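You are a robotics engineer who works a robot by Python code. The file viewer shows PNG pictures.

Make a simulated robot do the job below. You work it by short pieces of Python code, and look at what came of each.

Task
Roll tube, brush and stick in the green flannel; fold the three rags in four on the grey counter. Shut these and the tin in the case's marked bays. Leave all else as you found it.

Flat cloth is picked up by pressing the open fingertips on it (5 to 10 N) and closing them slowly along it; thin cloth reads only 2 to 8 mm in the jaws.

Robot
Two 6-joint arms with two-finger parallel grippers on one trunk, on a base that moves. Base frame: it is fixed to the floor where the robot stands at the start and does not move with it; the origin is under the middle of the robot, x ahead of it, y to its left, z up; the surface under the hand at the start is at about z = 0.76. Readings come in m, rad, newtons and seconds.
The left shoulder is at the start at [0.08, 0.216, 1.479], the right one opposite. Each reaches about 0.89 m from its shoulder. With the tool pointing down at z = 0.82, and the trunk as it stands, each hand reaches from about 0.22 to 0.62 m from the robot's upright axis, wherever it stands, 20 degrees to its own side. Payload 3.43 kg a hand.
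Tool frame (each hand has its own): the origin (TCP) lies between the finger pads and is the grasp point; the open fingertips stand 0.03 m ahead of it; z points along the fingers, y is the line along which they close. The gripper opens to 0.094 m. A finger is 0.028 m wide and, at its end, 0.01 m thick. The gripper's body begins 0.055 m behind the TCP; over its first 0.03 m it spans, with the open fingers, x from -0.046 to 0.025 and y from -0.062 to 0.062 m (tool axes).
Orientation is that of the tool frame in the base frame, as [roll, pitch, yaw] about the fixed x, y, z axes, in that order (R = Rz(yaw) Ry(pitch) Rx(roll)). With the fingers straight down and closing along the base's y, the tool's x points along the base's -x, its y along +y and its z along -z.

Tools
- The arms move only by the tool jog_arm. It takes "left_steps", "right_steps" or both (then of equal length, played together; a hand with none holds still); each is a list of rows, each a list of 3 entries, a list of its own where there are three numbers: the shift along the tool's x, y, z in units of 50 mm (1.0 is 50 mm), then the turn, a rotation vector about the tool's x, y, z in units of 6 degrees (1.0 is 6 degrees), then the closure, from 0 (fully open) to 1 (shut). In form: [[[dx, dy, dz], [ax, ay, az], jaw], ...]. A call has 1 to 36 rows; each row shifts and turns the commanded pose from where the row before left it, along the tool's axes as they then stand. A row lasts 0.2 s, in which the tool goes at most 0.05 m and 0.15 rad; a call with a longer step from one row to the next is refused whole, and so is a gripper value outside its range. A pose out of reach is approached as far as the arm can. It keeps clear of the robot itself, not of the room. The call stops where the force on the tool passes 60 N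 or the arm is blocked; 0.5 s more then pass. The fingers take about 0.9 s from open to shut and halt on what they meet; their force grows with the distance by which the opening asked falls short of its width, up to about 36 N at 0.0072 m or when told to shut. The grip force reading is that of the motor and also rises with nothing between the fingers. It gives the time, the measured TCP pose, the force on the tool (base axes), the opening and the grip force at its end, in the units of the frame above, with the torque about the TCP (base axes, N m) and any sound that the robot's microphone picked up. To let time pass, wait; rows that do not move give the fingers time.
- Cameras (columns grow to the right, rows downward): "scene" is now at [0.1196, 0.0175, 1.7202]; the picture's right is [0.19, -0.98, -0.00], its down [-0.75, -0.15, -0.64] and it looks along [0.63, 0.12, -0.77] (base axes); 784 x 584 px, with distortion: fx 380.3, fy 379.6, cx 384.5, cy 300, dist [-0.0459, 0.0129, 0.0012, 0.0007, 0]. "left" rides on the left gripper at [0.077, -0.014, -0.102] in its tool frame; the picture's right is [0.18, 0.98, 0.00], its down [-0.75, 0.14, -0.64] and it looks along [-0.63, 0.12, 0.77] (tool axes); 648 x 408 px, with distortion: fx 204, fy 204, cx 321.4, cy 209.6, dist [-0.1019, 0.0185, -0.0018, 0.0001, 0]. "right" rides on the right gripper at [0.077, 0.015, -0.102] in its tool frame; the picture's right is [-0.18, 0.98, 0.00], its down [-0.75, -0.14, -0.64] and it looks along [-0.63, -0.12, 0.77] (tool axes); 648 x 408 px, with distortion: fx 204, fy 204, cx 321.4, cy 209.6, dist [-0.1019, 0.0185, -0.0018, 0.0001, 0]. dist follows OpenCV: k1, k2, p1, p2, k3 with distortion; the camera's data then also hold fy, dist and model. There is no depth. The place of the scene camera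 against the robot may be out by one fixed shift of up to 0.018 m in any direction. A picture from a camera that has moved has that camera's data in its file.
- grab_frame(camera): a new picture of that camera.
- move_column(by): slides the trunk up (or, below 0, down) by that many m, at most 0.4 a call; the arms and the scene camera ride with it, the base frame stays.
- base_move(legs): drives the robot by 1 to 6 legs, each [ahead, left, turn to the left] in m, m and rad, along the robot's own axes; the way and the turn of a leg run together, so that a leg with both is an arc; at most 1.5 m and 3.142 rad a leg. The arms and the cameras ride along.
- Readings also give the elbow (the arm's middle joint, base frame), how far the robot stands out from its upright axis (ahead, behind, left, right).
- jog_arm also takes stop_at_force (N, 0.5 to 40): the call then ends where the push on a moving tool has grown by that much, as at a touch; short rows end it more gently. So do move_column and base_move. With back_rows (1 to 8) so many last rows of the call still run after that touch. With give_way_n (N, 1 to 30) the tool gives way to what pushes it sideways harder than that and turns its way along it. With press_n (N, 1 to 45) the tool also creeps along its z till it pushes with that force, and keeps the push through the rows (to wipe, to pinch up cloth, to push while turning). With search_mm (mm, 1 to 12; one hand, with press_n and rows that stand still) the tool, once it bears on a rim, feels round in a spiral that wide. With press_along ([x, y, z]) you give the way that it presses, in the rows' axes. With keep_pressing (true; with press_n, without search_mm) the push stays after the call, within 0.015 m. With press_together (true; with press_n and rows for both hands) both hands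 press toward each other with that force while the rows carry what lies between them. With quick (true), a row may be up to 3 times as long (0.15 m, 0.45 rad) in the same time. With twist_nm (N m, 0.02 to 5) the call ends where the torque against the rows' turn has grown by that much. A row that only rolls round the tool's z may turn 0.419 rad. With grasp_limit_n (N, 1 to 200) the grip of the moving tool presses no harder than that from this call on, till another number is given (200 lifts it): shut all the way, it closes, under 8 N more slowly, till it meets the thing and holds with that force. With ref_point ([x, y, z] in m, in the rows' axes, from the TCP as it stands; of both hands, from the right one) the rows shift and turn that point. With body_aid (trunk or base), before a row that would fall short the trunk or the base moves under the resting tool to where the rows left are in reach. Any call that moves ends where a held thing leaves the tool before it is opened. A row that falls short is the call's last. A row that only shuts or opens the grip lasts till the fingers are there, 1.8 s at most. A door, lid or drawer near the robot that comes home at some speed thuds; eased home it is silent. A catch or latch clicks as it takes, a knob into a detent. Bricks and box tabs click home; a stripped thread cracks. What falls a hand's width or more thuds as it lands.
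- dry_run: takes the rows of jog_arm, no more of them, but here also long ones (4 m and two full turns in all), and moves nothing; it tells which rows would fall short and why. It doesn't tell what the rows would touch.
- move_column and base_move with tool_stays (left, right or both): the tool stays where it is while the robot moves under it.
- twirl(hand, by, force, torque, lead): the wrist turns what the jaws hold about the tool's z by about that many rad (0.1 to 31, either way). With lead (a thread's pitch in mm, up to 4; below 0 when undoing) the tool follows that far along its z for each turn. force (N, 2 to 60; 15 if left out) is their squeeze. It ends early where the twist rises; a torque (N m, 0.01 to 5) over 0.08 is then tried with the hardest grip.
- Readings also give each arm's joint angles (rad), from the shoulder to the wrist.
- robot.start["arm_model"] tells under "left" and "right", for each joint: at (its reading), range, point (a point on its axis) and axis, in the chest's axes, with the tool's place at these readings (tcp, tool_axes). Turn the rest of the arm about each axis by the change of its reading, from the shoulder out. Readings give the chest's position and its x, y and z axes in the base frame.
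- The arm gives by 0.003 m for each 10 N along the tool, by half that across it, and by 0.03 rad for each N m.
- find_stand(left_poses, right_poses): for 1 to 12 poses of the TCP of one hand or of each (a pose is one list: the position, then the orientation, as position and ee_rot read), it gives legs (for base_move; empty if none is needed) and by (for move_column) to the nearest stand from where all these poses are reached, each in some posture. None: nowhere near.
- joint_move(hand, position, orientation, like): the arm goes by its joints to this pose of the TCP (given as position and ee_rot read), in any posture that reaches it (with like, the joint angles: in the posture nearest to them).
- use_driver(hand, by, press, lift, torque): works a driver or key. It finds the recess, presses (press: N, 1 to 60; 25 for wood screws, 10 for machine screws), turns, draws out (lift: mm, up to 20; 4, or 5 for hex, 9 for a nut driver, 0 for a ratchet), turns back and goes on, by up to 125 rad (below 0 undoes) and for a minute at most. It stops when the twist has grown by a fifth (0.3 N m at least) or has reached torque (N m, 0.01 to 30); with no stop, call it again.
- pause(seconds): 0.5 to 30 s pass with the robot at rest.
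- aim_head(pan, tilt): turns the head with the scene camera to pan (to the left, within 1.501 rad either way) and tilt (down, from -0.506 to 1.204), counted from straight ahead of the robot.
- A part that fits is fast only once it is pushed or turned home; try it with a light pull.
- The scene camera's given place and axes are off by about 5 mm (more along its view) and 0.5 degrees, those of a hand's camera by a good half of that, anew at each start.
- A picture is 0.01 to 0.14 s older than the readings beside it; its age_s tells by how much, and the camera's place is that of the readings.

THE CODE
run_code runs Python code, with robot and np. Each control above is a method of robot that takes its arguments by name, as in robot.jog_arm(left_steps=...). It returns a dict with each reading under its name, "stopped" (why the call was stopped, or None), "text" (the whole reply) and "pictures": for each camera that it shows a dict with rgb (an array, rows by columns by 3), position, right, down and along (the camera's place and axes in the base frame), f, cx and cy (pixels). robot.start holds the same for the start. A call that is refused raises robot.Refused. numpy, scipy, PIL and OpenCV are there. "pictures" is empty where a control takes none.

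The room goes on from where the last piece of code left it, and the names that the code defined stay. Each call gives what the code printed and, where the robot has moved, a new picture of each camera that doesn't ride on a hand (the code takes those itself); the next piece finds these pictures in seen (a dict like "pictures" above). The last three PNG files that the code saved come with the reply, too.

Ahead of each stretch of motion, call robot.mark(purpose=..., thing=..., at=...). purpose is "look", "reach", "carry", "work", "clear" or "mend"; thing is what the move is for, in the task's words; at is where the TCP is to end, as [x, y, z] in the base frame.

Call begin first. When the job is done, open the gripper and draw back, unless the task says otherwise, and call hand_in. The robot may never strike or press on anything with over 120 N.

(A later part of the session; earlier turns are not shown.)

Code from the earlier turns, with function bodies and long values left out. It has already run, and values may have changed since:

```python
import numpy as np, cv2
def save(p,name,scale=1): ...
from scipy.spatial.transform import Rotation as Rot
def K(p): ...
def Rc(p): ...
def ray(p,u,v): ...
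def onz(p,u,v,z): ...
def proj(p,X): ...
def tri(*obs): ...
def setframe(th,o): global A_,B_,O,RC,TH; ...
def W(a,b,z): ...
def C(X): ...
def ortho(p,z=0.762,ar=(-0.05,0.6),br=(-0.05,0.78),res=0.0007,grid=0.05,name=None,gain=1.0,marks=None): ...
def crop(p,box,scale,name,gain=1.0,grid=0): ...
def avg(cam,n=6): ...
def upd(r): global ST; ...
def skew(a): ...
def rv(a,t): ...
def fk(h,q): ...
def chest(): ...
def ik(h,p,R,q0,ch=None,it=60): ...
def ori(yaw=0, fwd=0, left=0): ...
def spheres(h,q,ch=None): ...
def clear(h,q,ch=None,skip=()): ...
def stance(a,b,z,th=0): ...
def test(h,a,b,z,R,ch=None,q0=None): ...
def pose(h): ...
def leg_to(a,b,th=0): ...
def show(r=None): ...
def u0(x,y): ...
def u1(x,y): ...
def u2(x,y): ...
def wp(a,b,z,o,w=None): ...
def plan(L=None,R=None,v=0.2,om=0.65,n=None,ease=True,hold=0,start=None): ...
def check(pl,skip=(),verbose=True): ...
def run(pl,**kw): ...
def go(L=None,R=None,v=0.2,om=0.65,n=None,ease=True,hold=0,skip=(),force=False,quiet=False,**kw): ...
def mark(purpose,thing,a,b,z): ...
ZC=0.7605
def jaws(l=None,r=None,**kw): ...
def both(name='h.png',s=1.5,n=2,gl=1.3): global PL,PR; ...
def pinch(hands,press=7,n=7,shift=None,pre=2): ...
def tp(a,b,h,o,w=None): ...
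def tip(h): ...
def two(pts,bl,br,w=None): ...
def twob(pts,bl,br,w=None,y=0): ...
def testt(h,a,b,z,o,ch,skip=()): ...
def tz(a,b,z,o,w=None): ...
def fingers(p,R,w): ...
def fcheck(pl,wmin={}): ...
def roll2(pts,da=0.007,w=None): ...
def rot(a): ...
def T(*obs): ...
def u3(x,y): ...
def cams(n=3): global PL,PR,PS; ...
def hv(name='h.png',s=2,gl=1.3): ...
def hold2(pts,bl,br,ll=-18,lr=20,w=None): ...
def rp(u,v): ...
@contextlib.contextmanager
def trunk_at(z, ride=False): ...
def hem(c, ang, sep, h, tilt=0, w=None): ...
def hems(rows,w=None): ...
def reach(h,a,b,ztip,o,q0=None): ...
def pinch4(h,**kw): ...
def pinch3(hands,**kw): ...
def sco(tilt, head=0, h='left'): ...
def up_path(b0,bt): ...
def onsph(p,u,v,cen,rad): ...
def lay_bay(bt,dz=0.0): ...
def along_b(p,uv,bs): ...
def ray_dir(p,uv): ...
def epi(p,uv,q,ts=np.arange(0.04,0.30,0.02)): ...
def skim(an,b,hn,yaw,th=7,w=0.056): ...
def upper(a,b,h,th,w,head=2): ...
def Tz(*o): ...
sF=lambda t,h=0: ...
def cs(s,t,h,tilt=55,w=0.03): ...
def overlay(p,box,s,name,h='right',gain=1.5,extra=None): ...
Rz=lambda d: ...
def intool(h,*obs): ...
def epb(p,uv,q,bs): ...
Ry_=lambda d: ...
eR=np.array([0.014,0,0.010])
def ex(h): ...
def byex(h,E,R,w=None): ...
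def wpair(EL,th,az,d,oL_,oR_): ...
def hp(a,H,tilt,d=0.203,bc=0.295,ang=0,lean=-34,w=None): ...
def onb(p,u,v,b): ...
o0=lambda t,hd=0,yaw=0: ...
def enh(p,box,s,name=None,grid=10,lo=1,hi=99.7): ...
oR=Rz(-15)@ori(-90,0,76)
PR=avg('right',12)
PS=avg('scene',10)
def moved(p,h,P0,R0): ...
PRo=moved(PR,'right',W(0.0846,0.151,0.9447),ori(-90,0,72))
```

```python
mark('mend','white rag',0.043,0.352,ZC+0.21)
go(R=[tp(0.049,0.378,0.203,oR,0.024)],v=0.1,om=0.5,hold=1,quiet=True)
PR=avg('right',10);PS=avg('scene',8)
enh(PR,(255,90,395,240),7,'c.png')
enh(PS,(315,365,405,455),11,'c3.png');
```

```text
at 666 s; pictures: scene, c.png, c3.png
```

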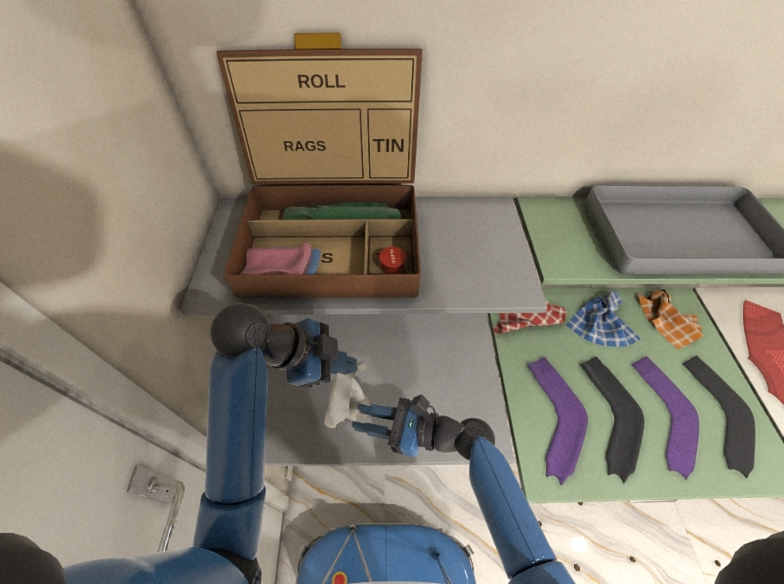

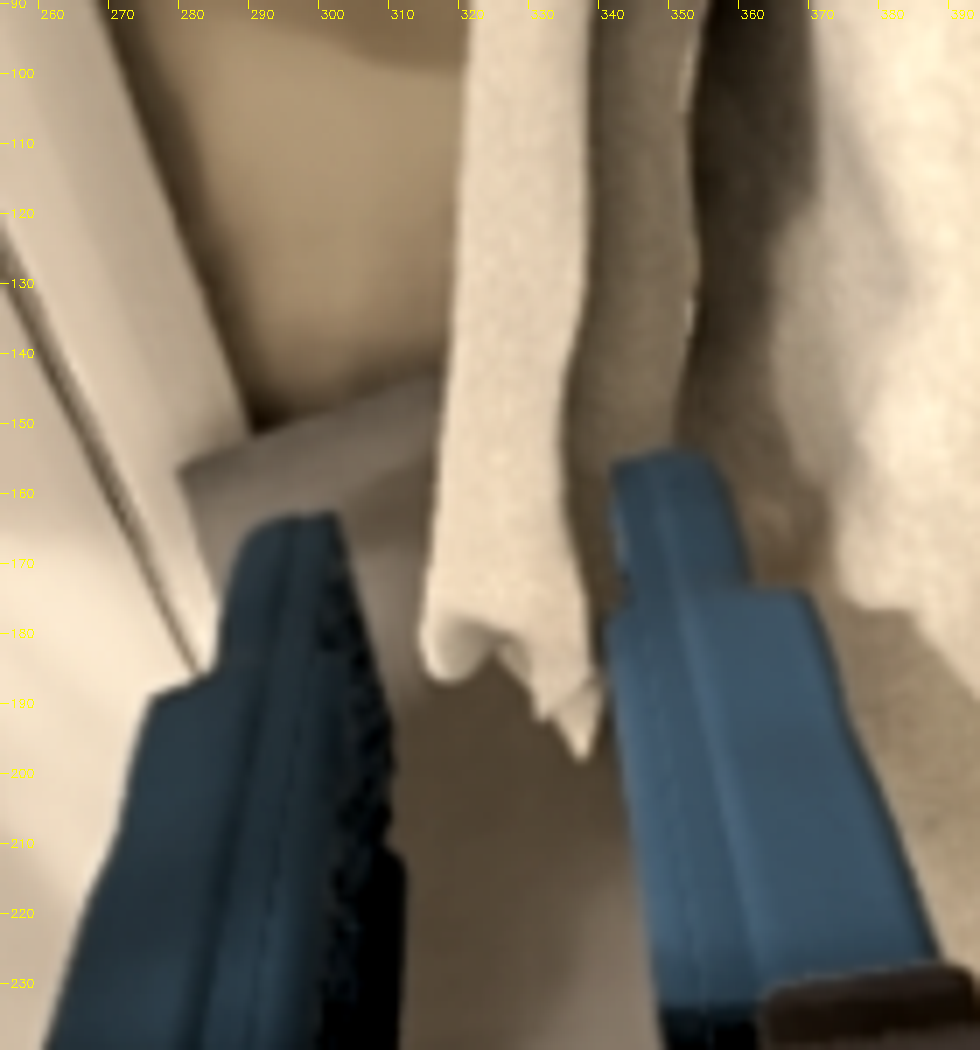

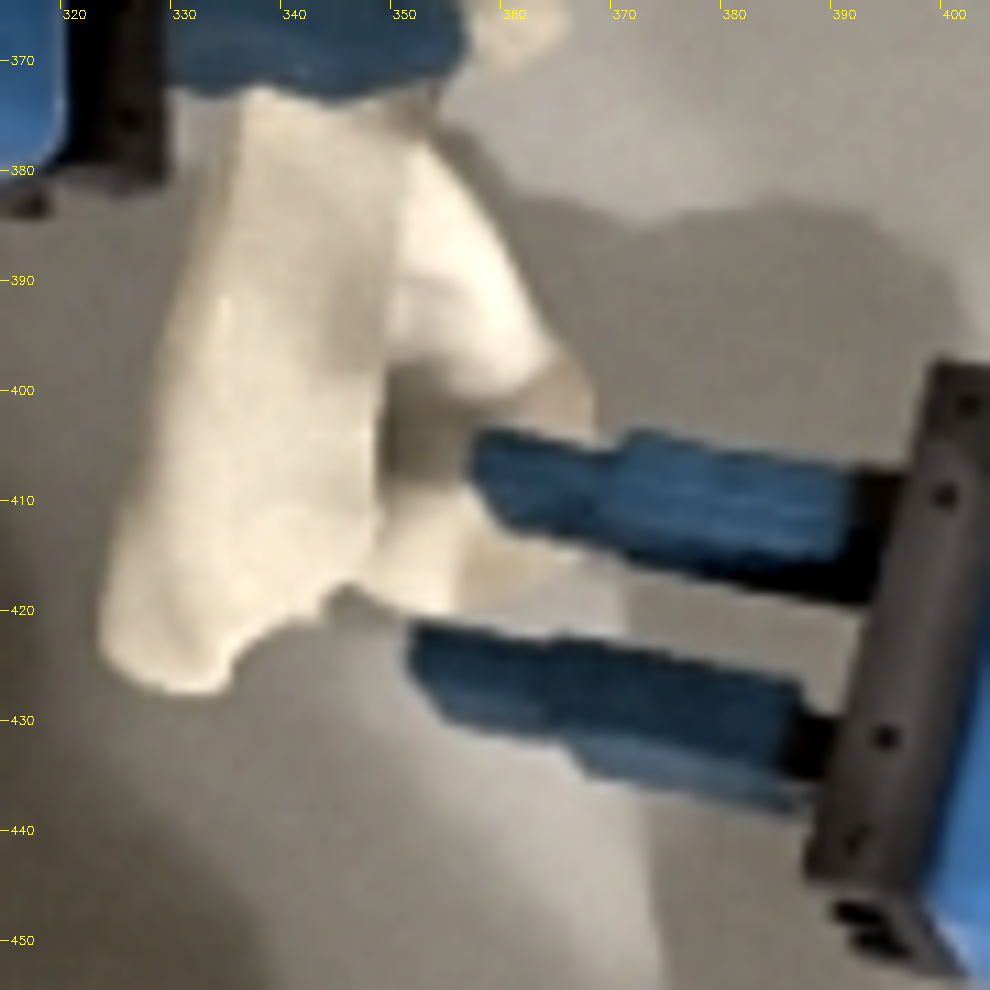

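```python
P,R=pose('right')
Rr=lambda d: R@Rot.from_euler('z',d,degrees=True).as_matrix()
W1=[(P+R@np.array([0.001,-0.001,0.022]),Rr(7),0.024),(P+R@np.array([-0.001,-0.008,0.035]),Rr(7),0.024)]
W2=[(P+R@np.array([-0.02,-0.009,0.047]),Rr(4),0.024),(P+R@np.array([-0.040,-0.009,0.056]),Rr(0),0.024)]
mark('mend','white rag',*C(W2[-1][0]))
go(R=W1,v=0.05,quiet=True)
PR=avg('right',8);PS=avg('scene',8)
enh(PR,(255,90,395,240),7,'c.png')
enh(PS,(315,365,405,455),11,'c3.png');
```

```text
at 668 s; pictures: scene, c.png, c3.png
```

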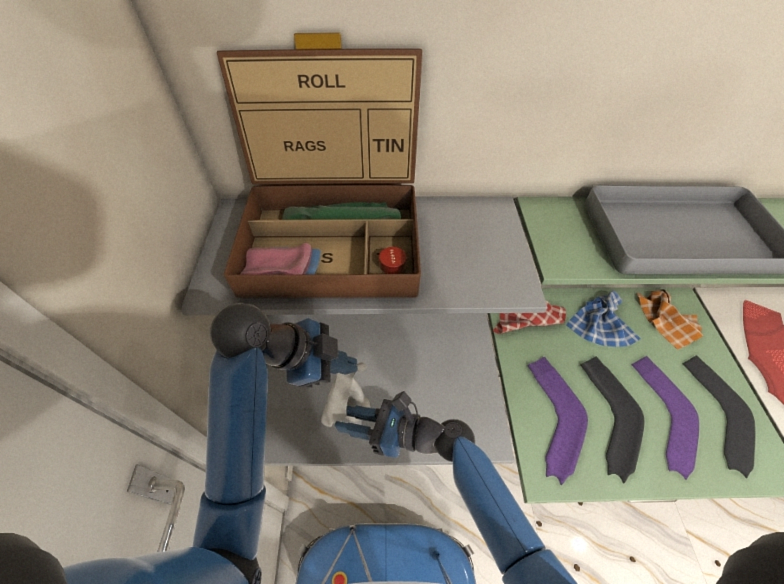

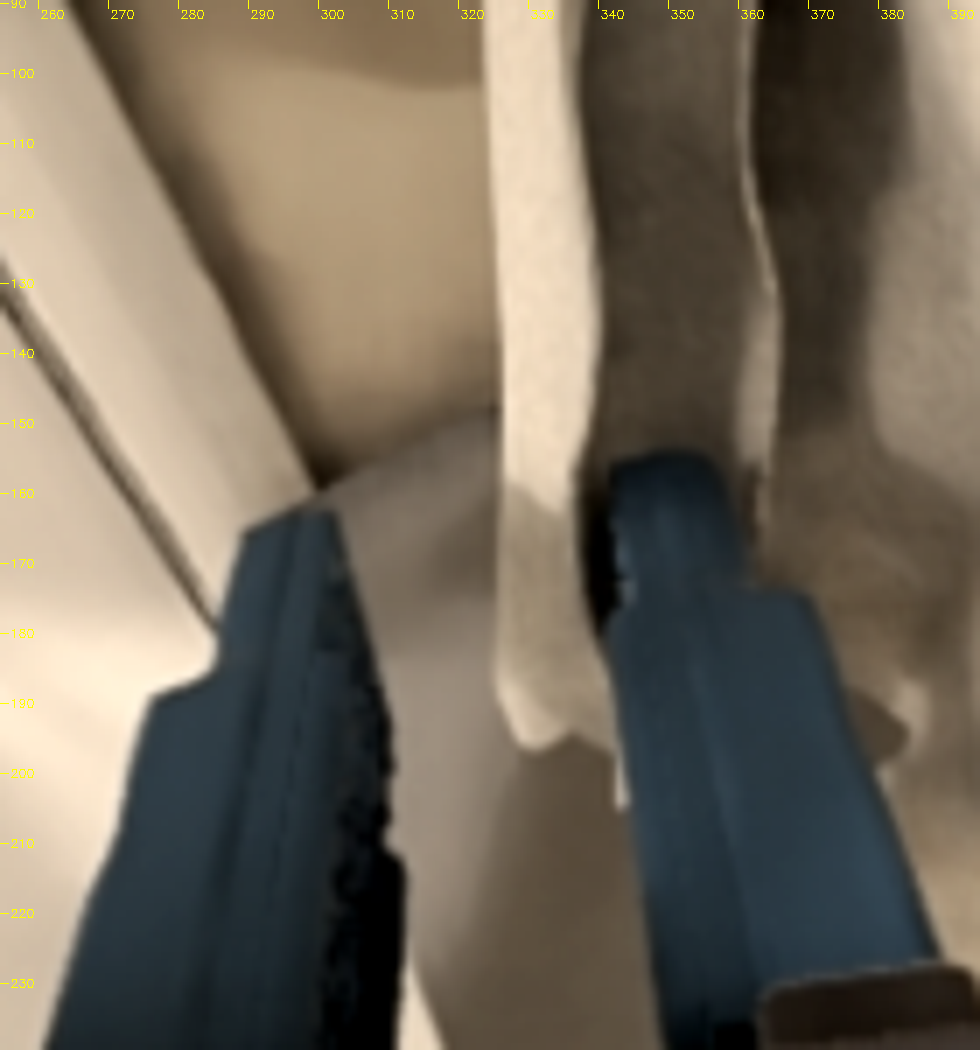

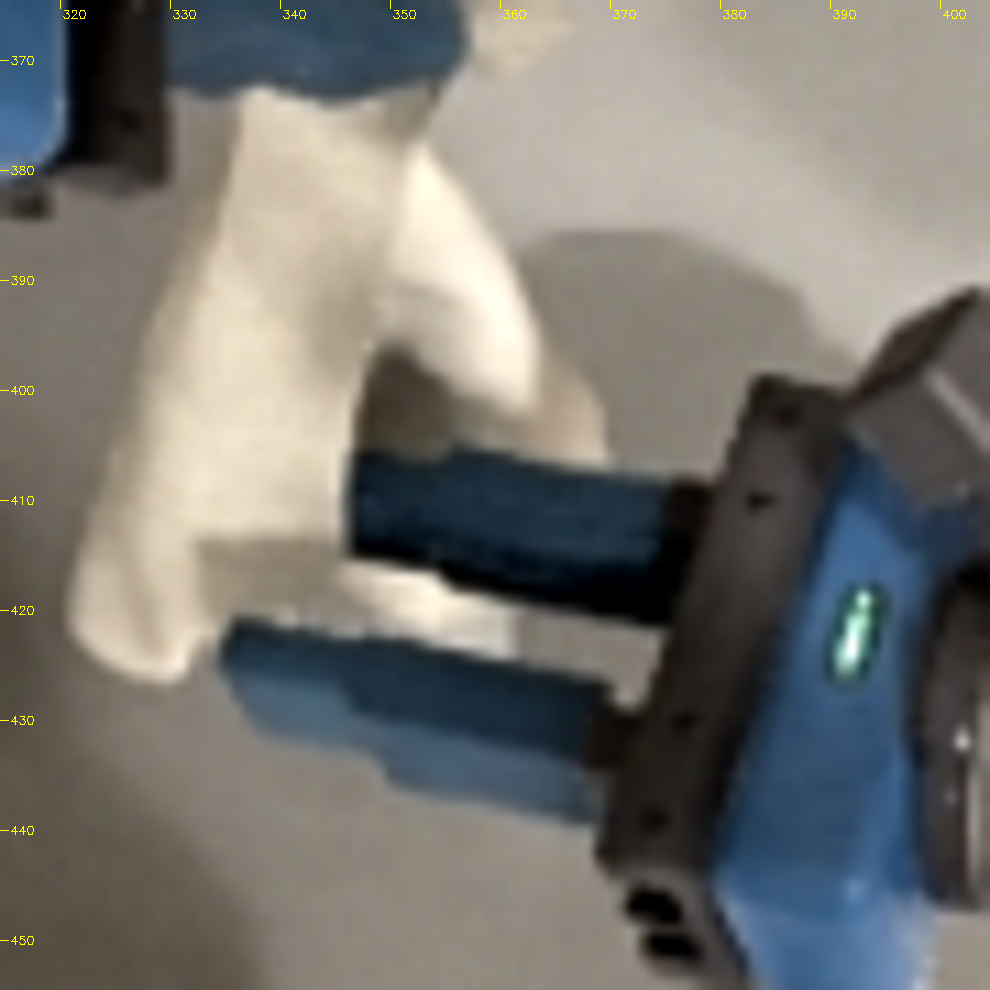

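```python
go(R=W2,v=0.05,quiet=True,hold=1)
PR=avg('right',8);PS=avg('scene',8)
overlay(PR,(255,90,395,240),7,'c.png',gain=1.5)
enh(PS,(305,365,395,455),11,'c3.png');
```

```text
at 670 s; pictures: scene, c.png, c3.png
```

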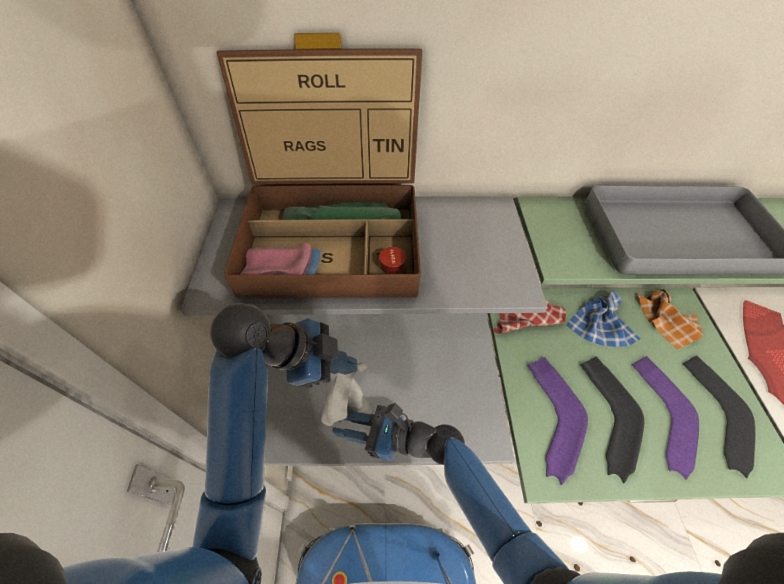

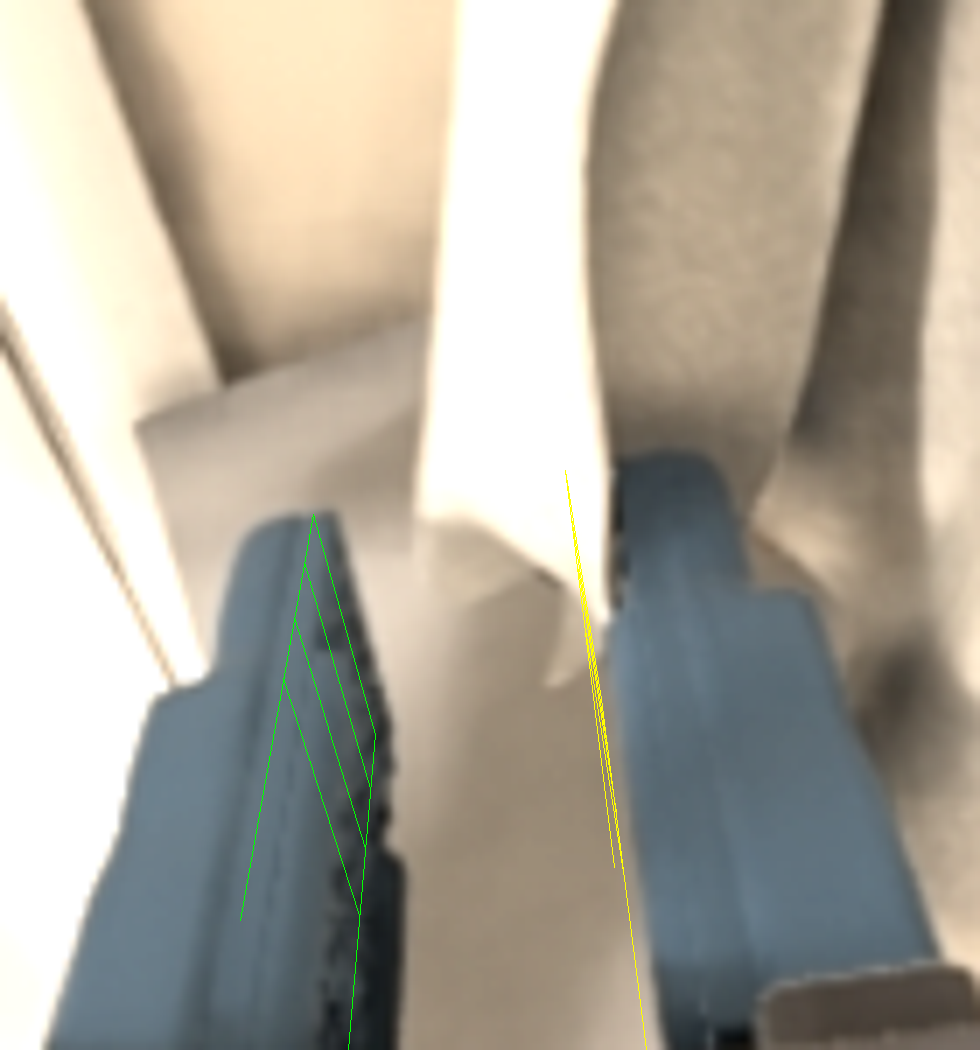

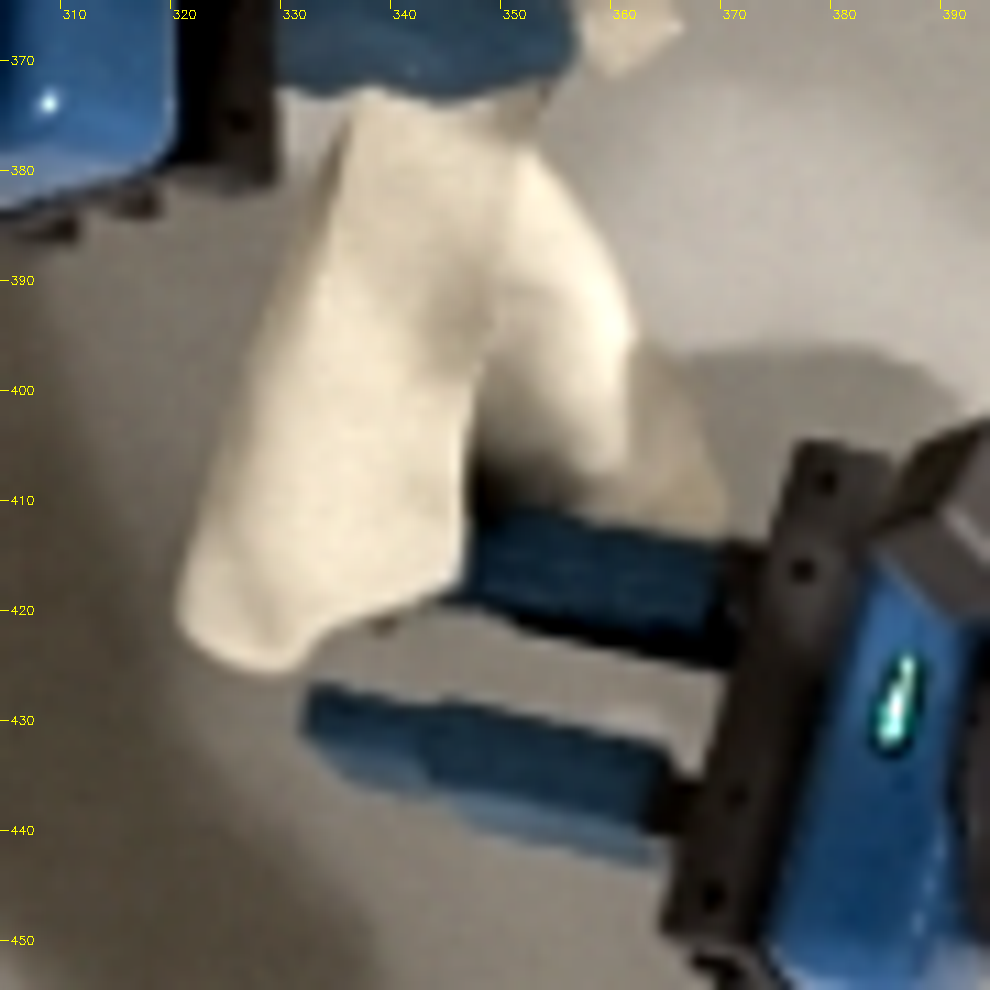

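```python
print(intool('right',(PR,339,179),(PS,346.5,417)))
print(intool('right',(PR,330,188),(PS,339.5,421.5)))
print(intool('right',(PR,319,164),(PS,333,423)))
crop(PR,(300,140,370,205),14,'c.png',gain=1.0,grid=10);
```

```text
(array([0.01  , 0.0114, 0.0046]), array([0.058, 0.399, 0.168]), [0.0023, 0.0023])
(array([-0.0095,  0.0041,  0.0259]), array([0.055, 0.416, 0.144]), [0.0016, 0.0016])
(array([ 0.0064, -0.0037,  0.0333]), array([0.051, 0.429, 0.157]), [0.0045, 0.0045])
at 670 s; pictures: c.png
```

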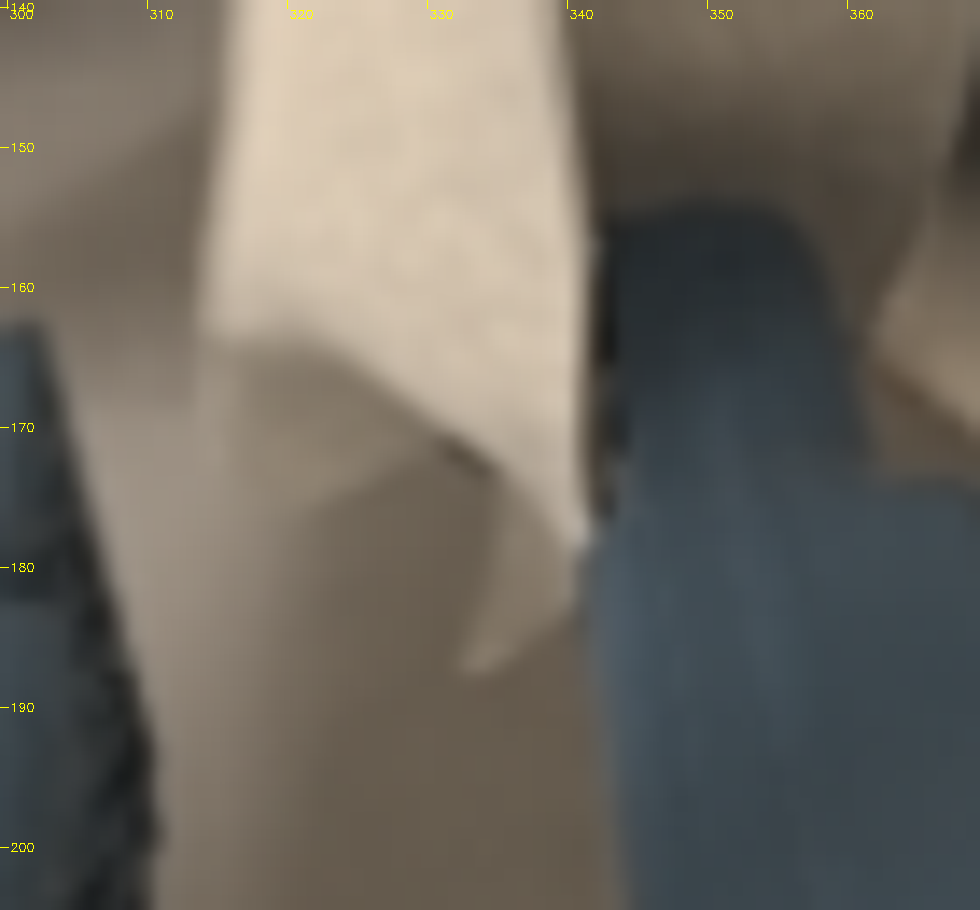

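```python
z0=[0,0,0]
rows=[[[-0.003/0.05,0.002/0.05,0.003/0.05],z0,1-0.018/0.094],[[0,0.004/0.05,0],z0,1-0.0125/0.094]]
upd(robot.jog_arm(right_steps=rows)); jaws(r=0.0); show()
PR=avg('right',8);PS=avg('scene',8)
crop(PR,(255,60,395,220),7,'c.png',gain=1.1)
enh(PS,(305,365,395,455),11,'c3.png');
```

```text
t=671.7 stopped=None
 left C=[0.087  0.3969 1.1346] w=0.0017 gf=35.6 F=[ 0.7 -1.1  0.8]
 right C=[0.0513 0.3961 0.9154] w=0.0018 gf=36.0 F=[-4.   0.6 -1.1]
 chest [-0.328  0.316  1.503]
 right joints allow a turn about the tool's z of: [1.745, -4.189]
at 672 s; pictures: scene, c.png, c3.png
```

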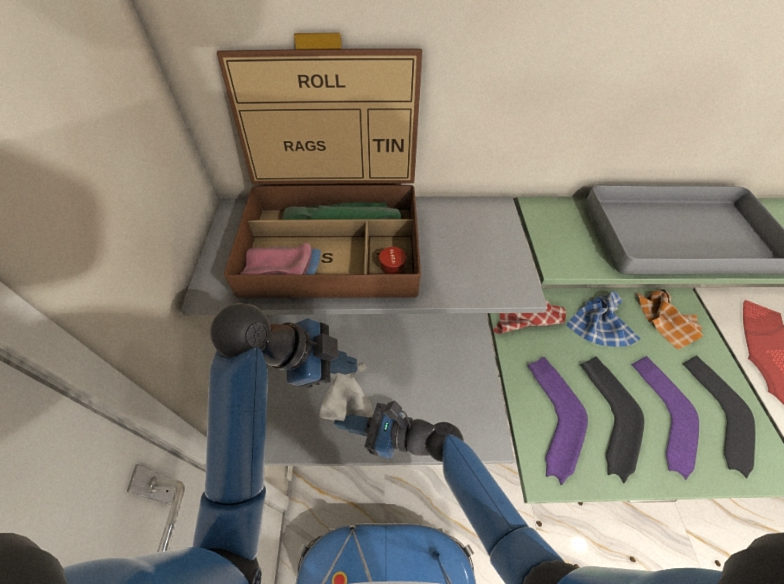

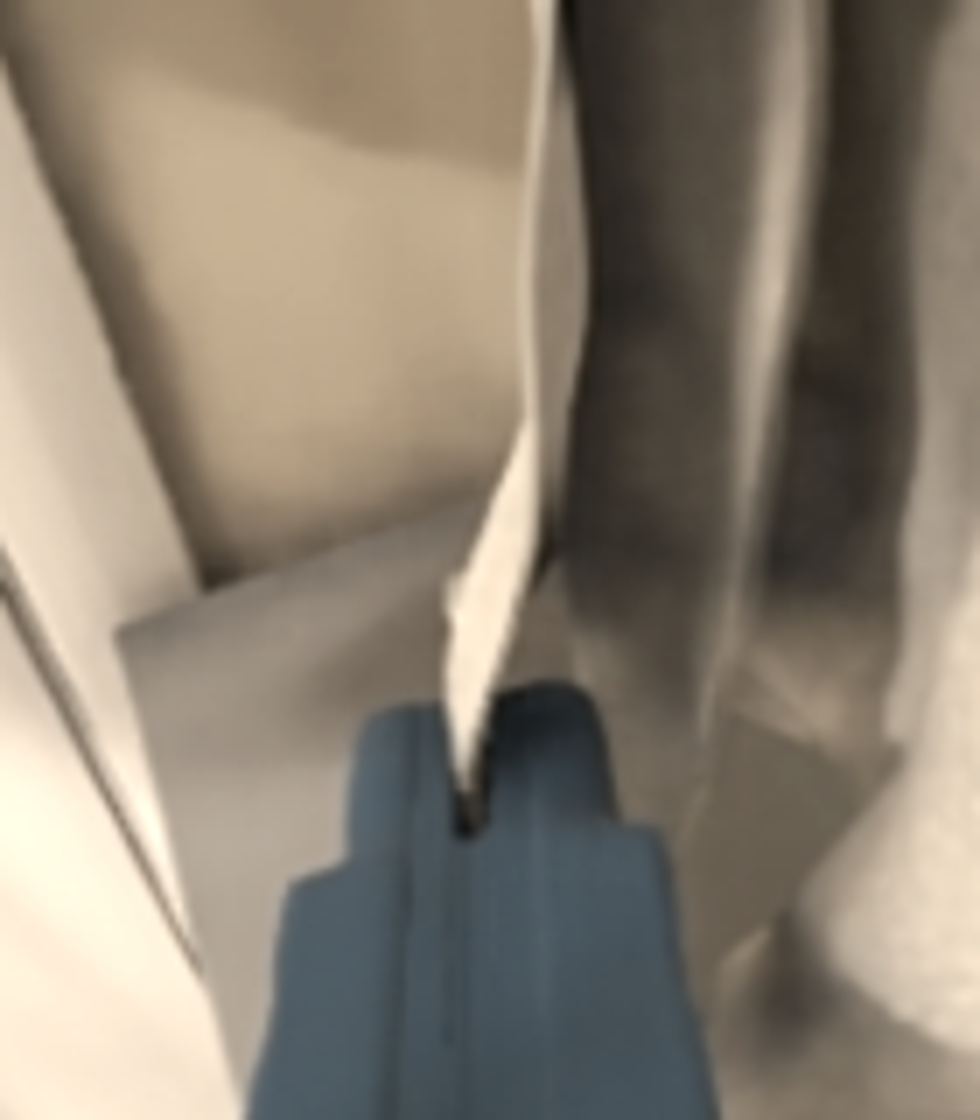

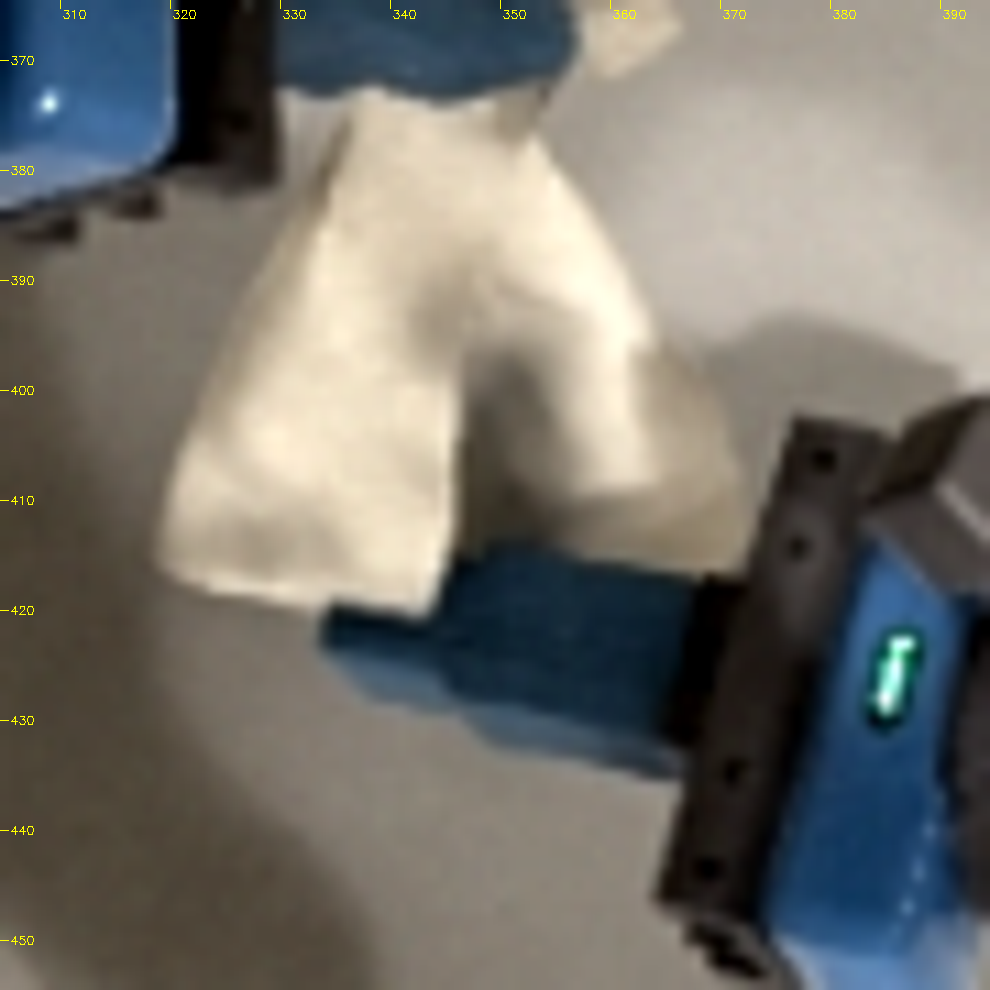

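```python
Lw=[tp(0.09,0.42,0.345,ori(-90,10,-36)),tp(0.088,0.44,0.315,ori(-90,9,-40)),tp(0.088,0.42,0.26,ori(-90,6,-50)),tp(0.088,0.348,0.205,ori(-90,2,-66))]
Rw=[byex('right',np.array([0.06,0.335,0.19]),Rz(-9)@ori(-90,3,58)),byex('right',np.array([0.07,0.27,0.255]),Rz(-4)@ori(-90,11,31)),byex('right',np.array([0.08,0.25,0.32]),ori(-90,19,10)),byex('right',np.array([0.085,0.245,0.36]),ori(-90,24,0))]
pl=plan(Lw,Rw,v=0.15,om=0.55,hold=1); ok=check(pl)
print([round(float(np.linalg.norm(pl['left']['P'][i]+pl['left']['R'][i]@[0,0,0.03]-pl['right']['P'][i]-pl['right']['R'][i]@eR)),3) for i in range(len(pl['left']['P']))])
r1=robot.dry_run(left_steps=pl['left']['rows'],right_steps=pl['right']['rows']); print(r1['text'][:300])
if ok and 'every row' in r1['text']:
    mark('mend','white rag',0.08,0.23,ZC+0.37)
    run(pl); show()
    PR=avg('right',6);PL=avg('left',8);PS=avg('scene',8)
    hv('h.png',2)
    enh(PS,(305,325,465,475),7,'c3.png');
```

```text
left rows 16 ikerr 0.0000@13 clear (0.055, 'body-shelf', 11) dq 0.13 qend [ 0.09 -0.05  1.49  1.15 -1.57 -1.73]
right rows 16 ikerr 0.0001@3 clear (0.082, 'body-shelf', 9) dq 0.22 qend [-0.49 -0.07  2.35 -0.2  -1.9   1.96]
arm-arm (0.165, 'body', 'cam', 10)
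[0.189, 0.184, 0.179, 0.179, 0.18, 0.18, 0.181, 0.182, 0.18, 0.177, 0.176, 0.18, 0.182, 0.182, 0.184, 0.186]
every row is in reach
t=675.9 stopped=None
 left C=[0.0868 0.3751 0.9794] w=0.0017 gf=35.8 F=[1.4 0.4 4.9]
 right C=[0.0803 0.2316 1.1295] w=0.0017 gf=36.1 F=[ 0.1  2.4 -6. ]
 chest [-0.328  0.316  1.503]
 left joints allow a turn about the tool's z of: [1.222, -4.712]
 right joints allow a turn about the tool's z of: [1.047, -4.887]
at 677 s; pictures: scene, h.png, c3.png
```

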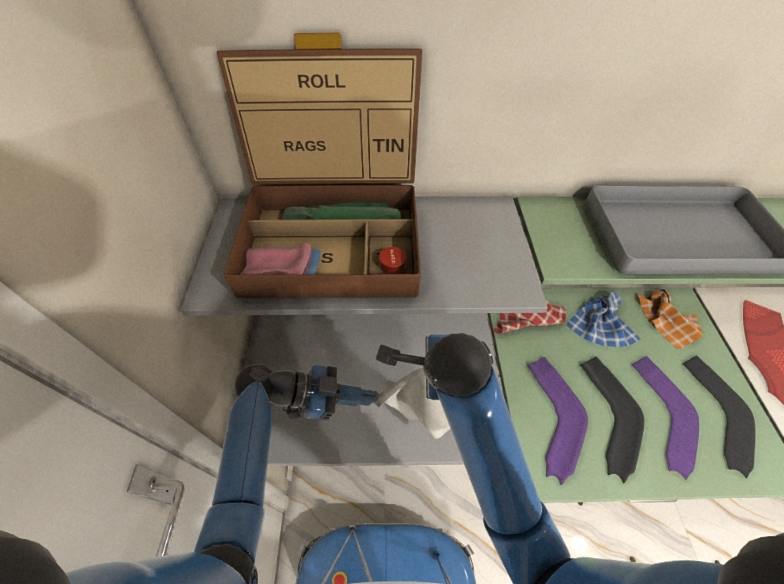

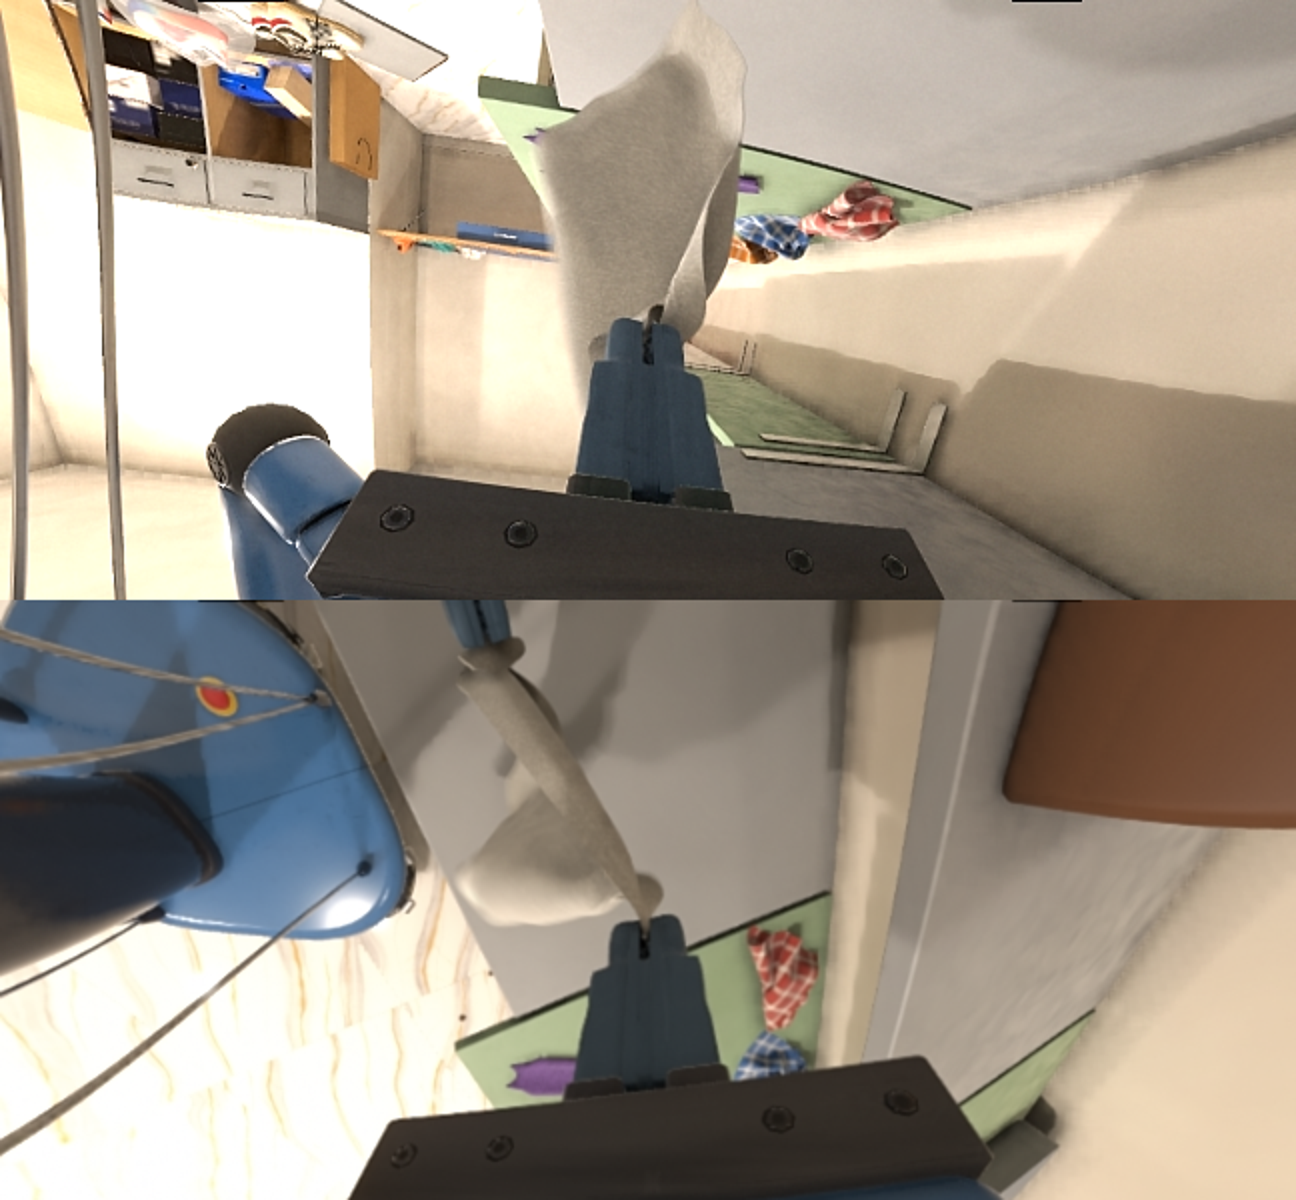

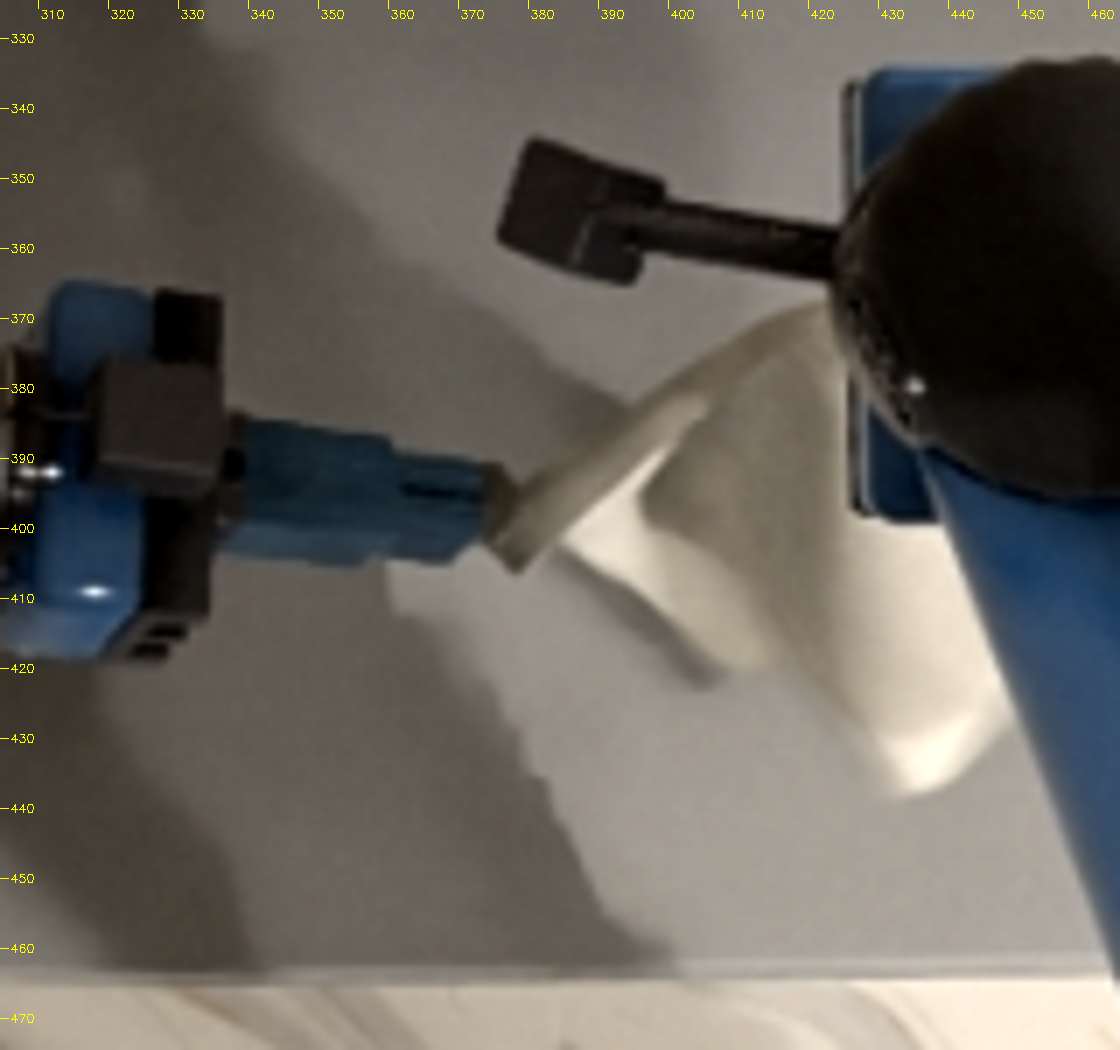

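```python
cams(3); show(); print(tip('left'),tip('right'))
hv('h.png',2,1.0)
crop(PS,(150,150,650,584),2.2,'s.png')
```

```text
t=675.9 stopped=None
 left C=[0.0868 0.3751 0.9794] w=0.0017 gf=35.8 F=[1.4 0.4 4.9]
 right C=[0.0803 0.2316 1.1295] w=0.0017 gf=36.1 F=[ 0.1  2.4 -6. ]
 chest [-0.328  0.316  1.503]
 left joints allow a turn about the tool's z of: [1.222, -4.712]
 right joints allow a turn about the tool's z of: [1.047, -4.887]
[0.088  0.3476 0.2068] [0.0925 0.2315 0.3416]
at 678 s; pictures: h.png, s.png
```

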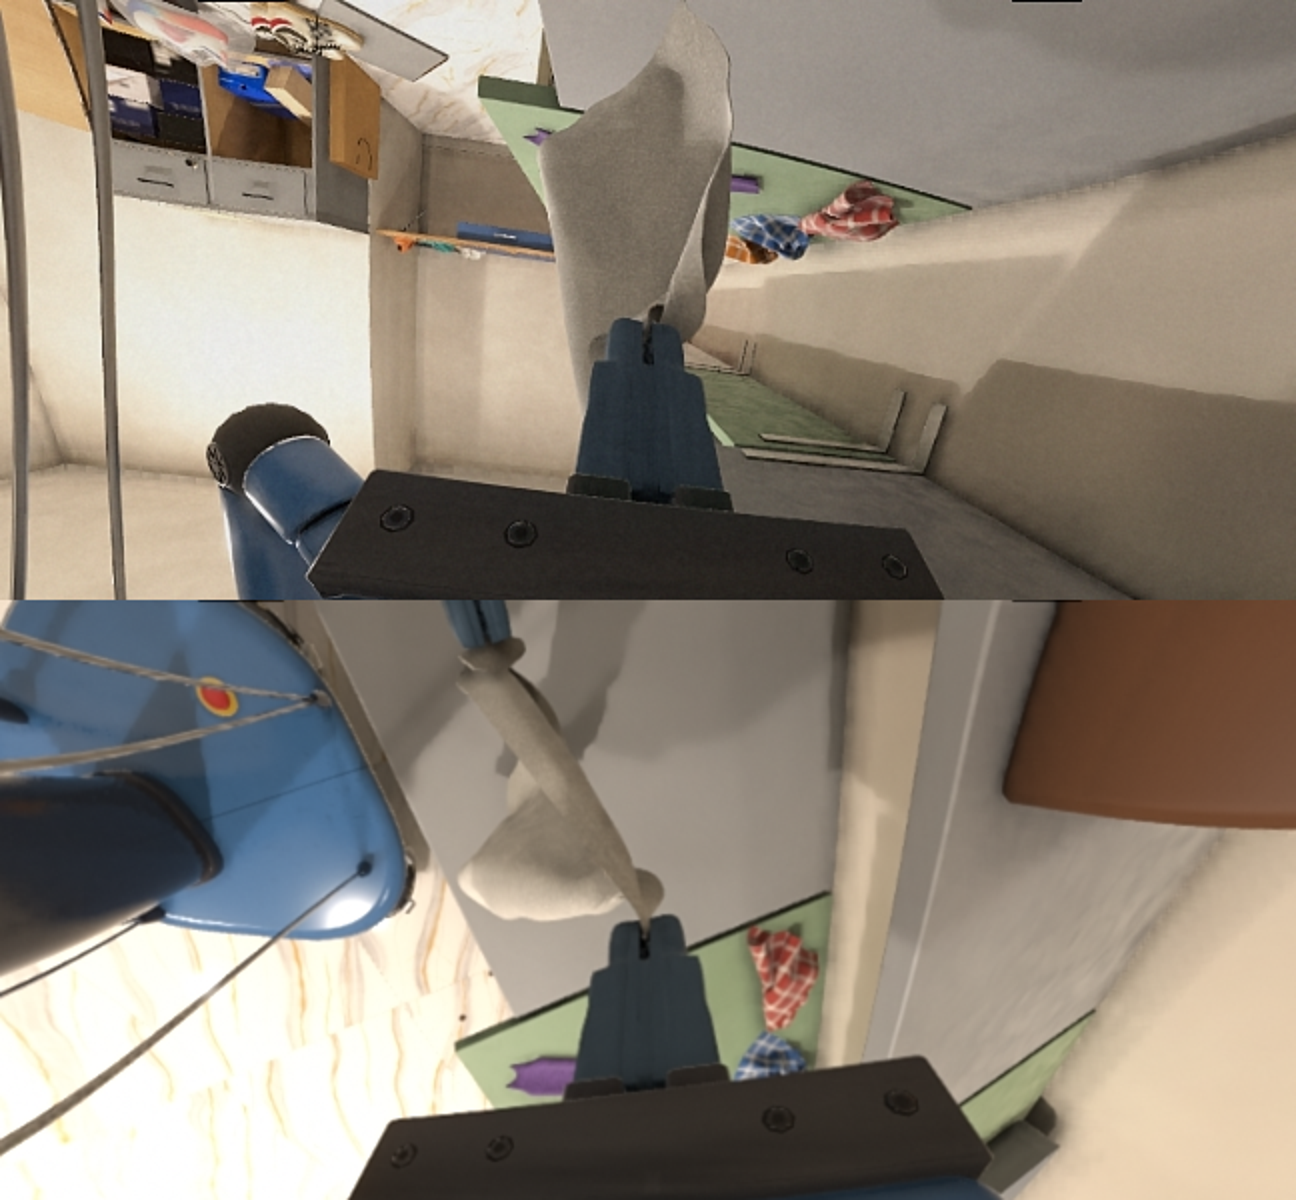

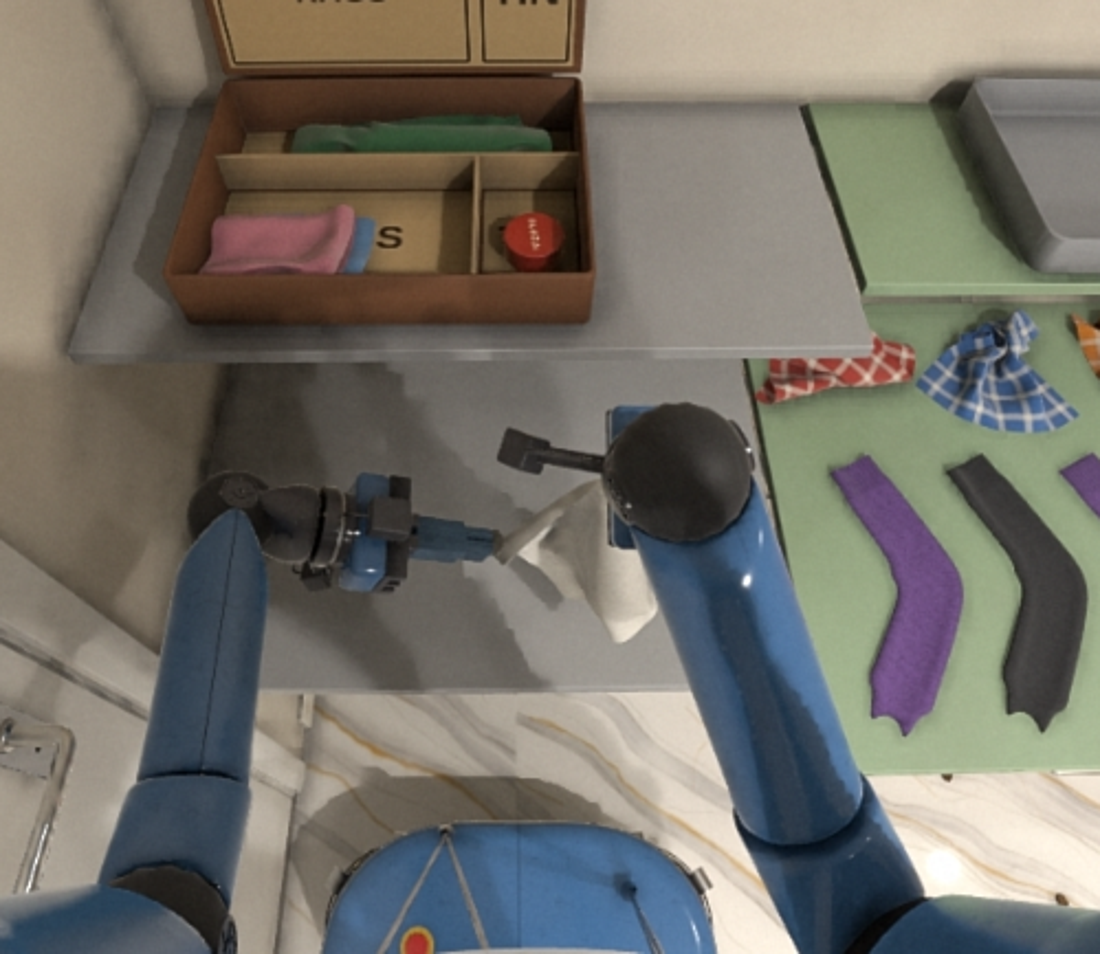

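```python
mark('mend','white rag',0.088,0.40,ZC+0.175)
pl=plan(L=[tp(0.088,0.345,0.198,(-90,2,-67),0.03),tp(0.088,0.375,0.165,(-90,2,-75),0.04)],v=0.08,hold=3)
print(check(pl), robot.dry_run(left_steps=pl['left']['rows'])['text'][:200])
run(pl); show()
cams(3); hv('h.png',2,1.0); crop(PS,(300,330,520,500),5,'s.png',grid=10)
```

```text
left rows 8 ikerr 0.0000@3 clear (0.041, 'fore-handle', 5) dq 0.11 qend [ 0.21  0.06  1.12  1.26 -1.62 -2.01]
arm-arm (0.187, 'body', 'cam', 0)
True every row is in reach
t=679.9 stopped=None
 left C=[0.0872 0.4041 0.932 ] w=0.0387 gf=0.0 F=[ 0.3 -1.8  2.6]
 right C=[0.0808 0.2311 1.1304] w=0.0018 gf=36.2 F=[-1.1 -0.1 -2.9]
 chest [-0.328  0.316  1.503]
 left joints allow a turn about the tool's z of: [0.873, -4.887]
at 680 s; pictures: scene, h.png, s.png
```

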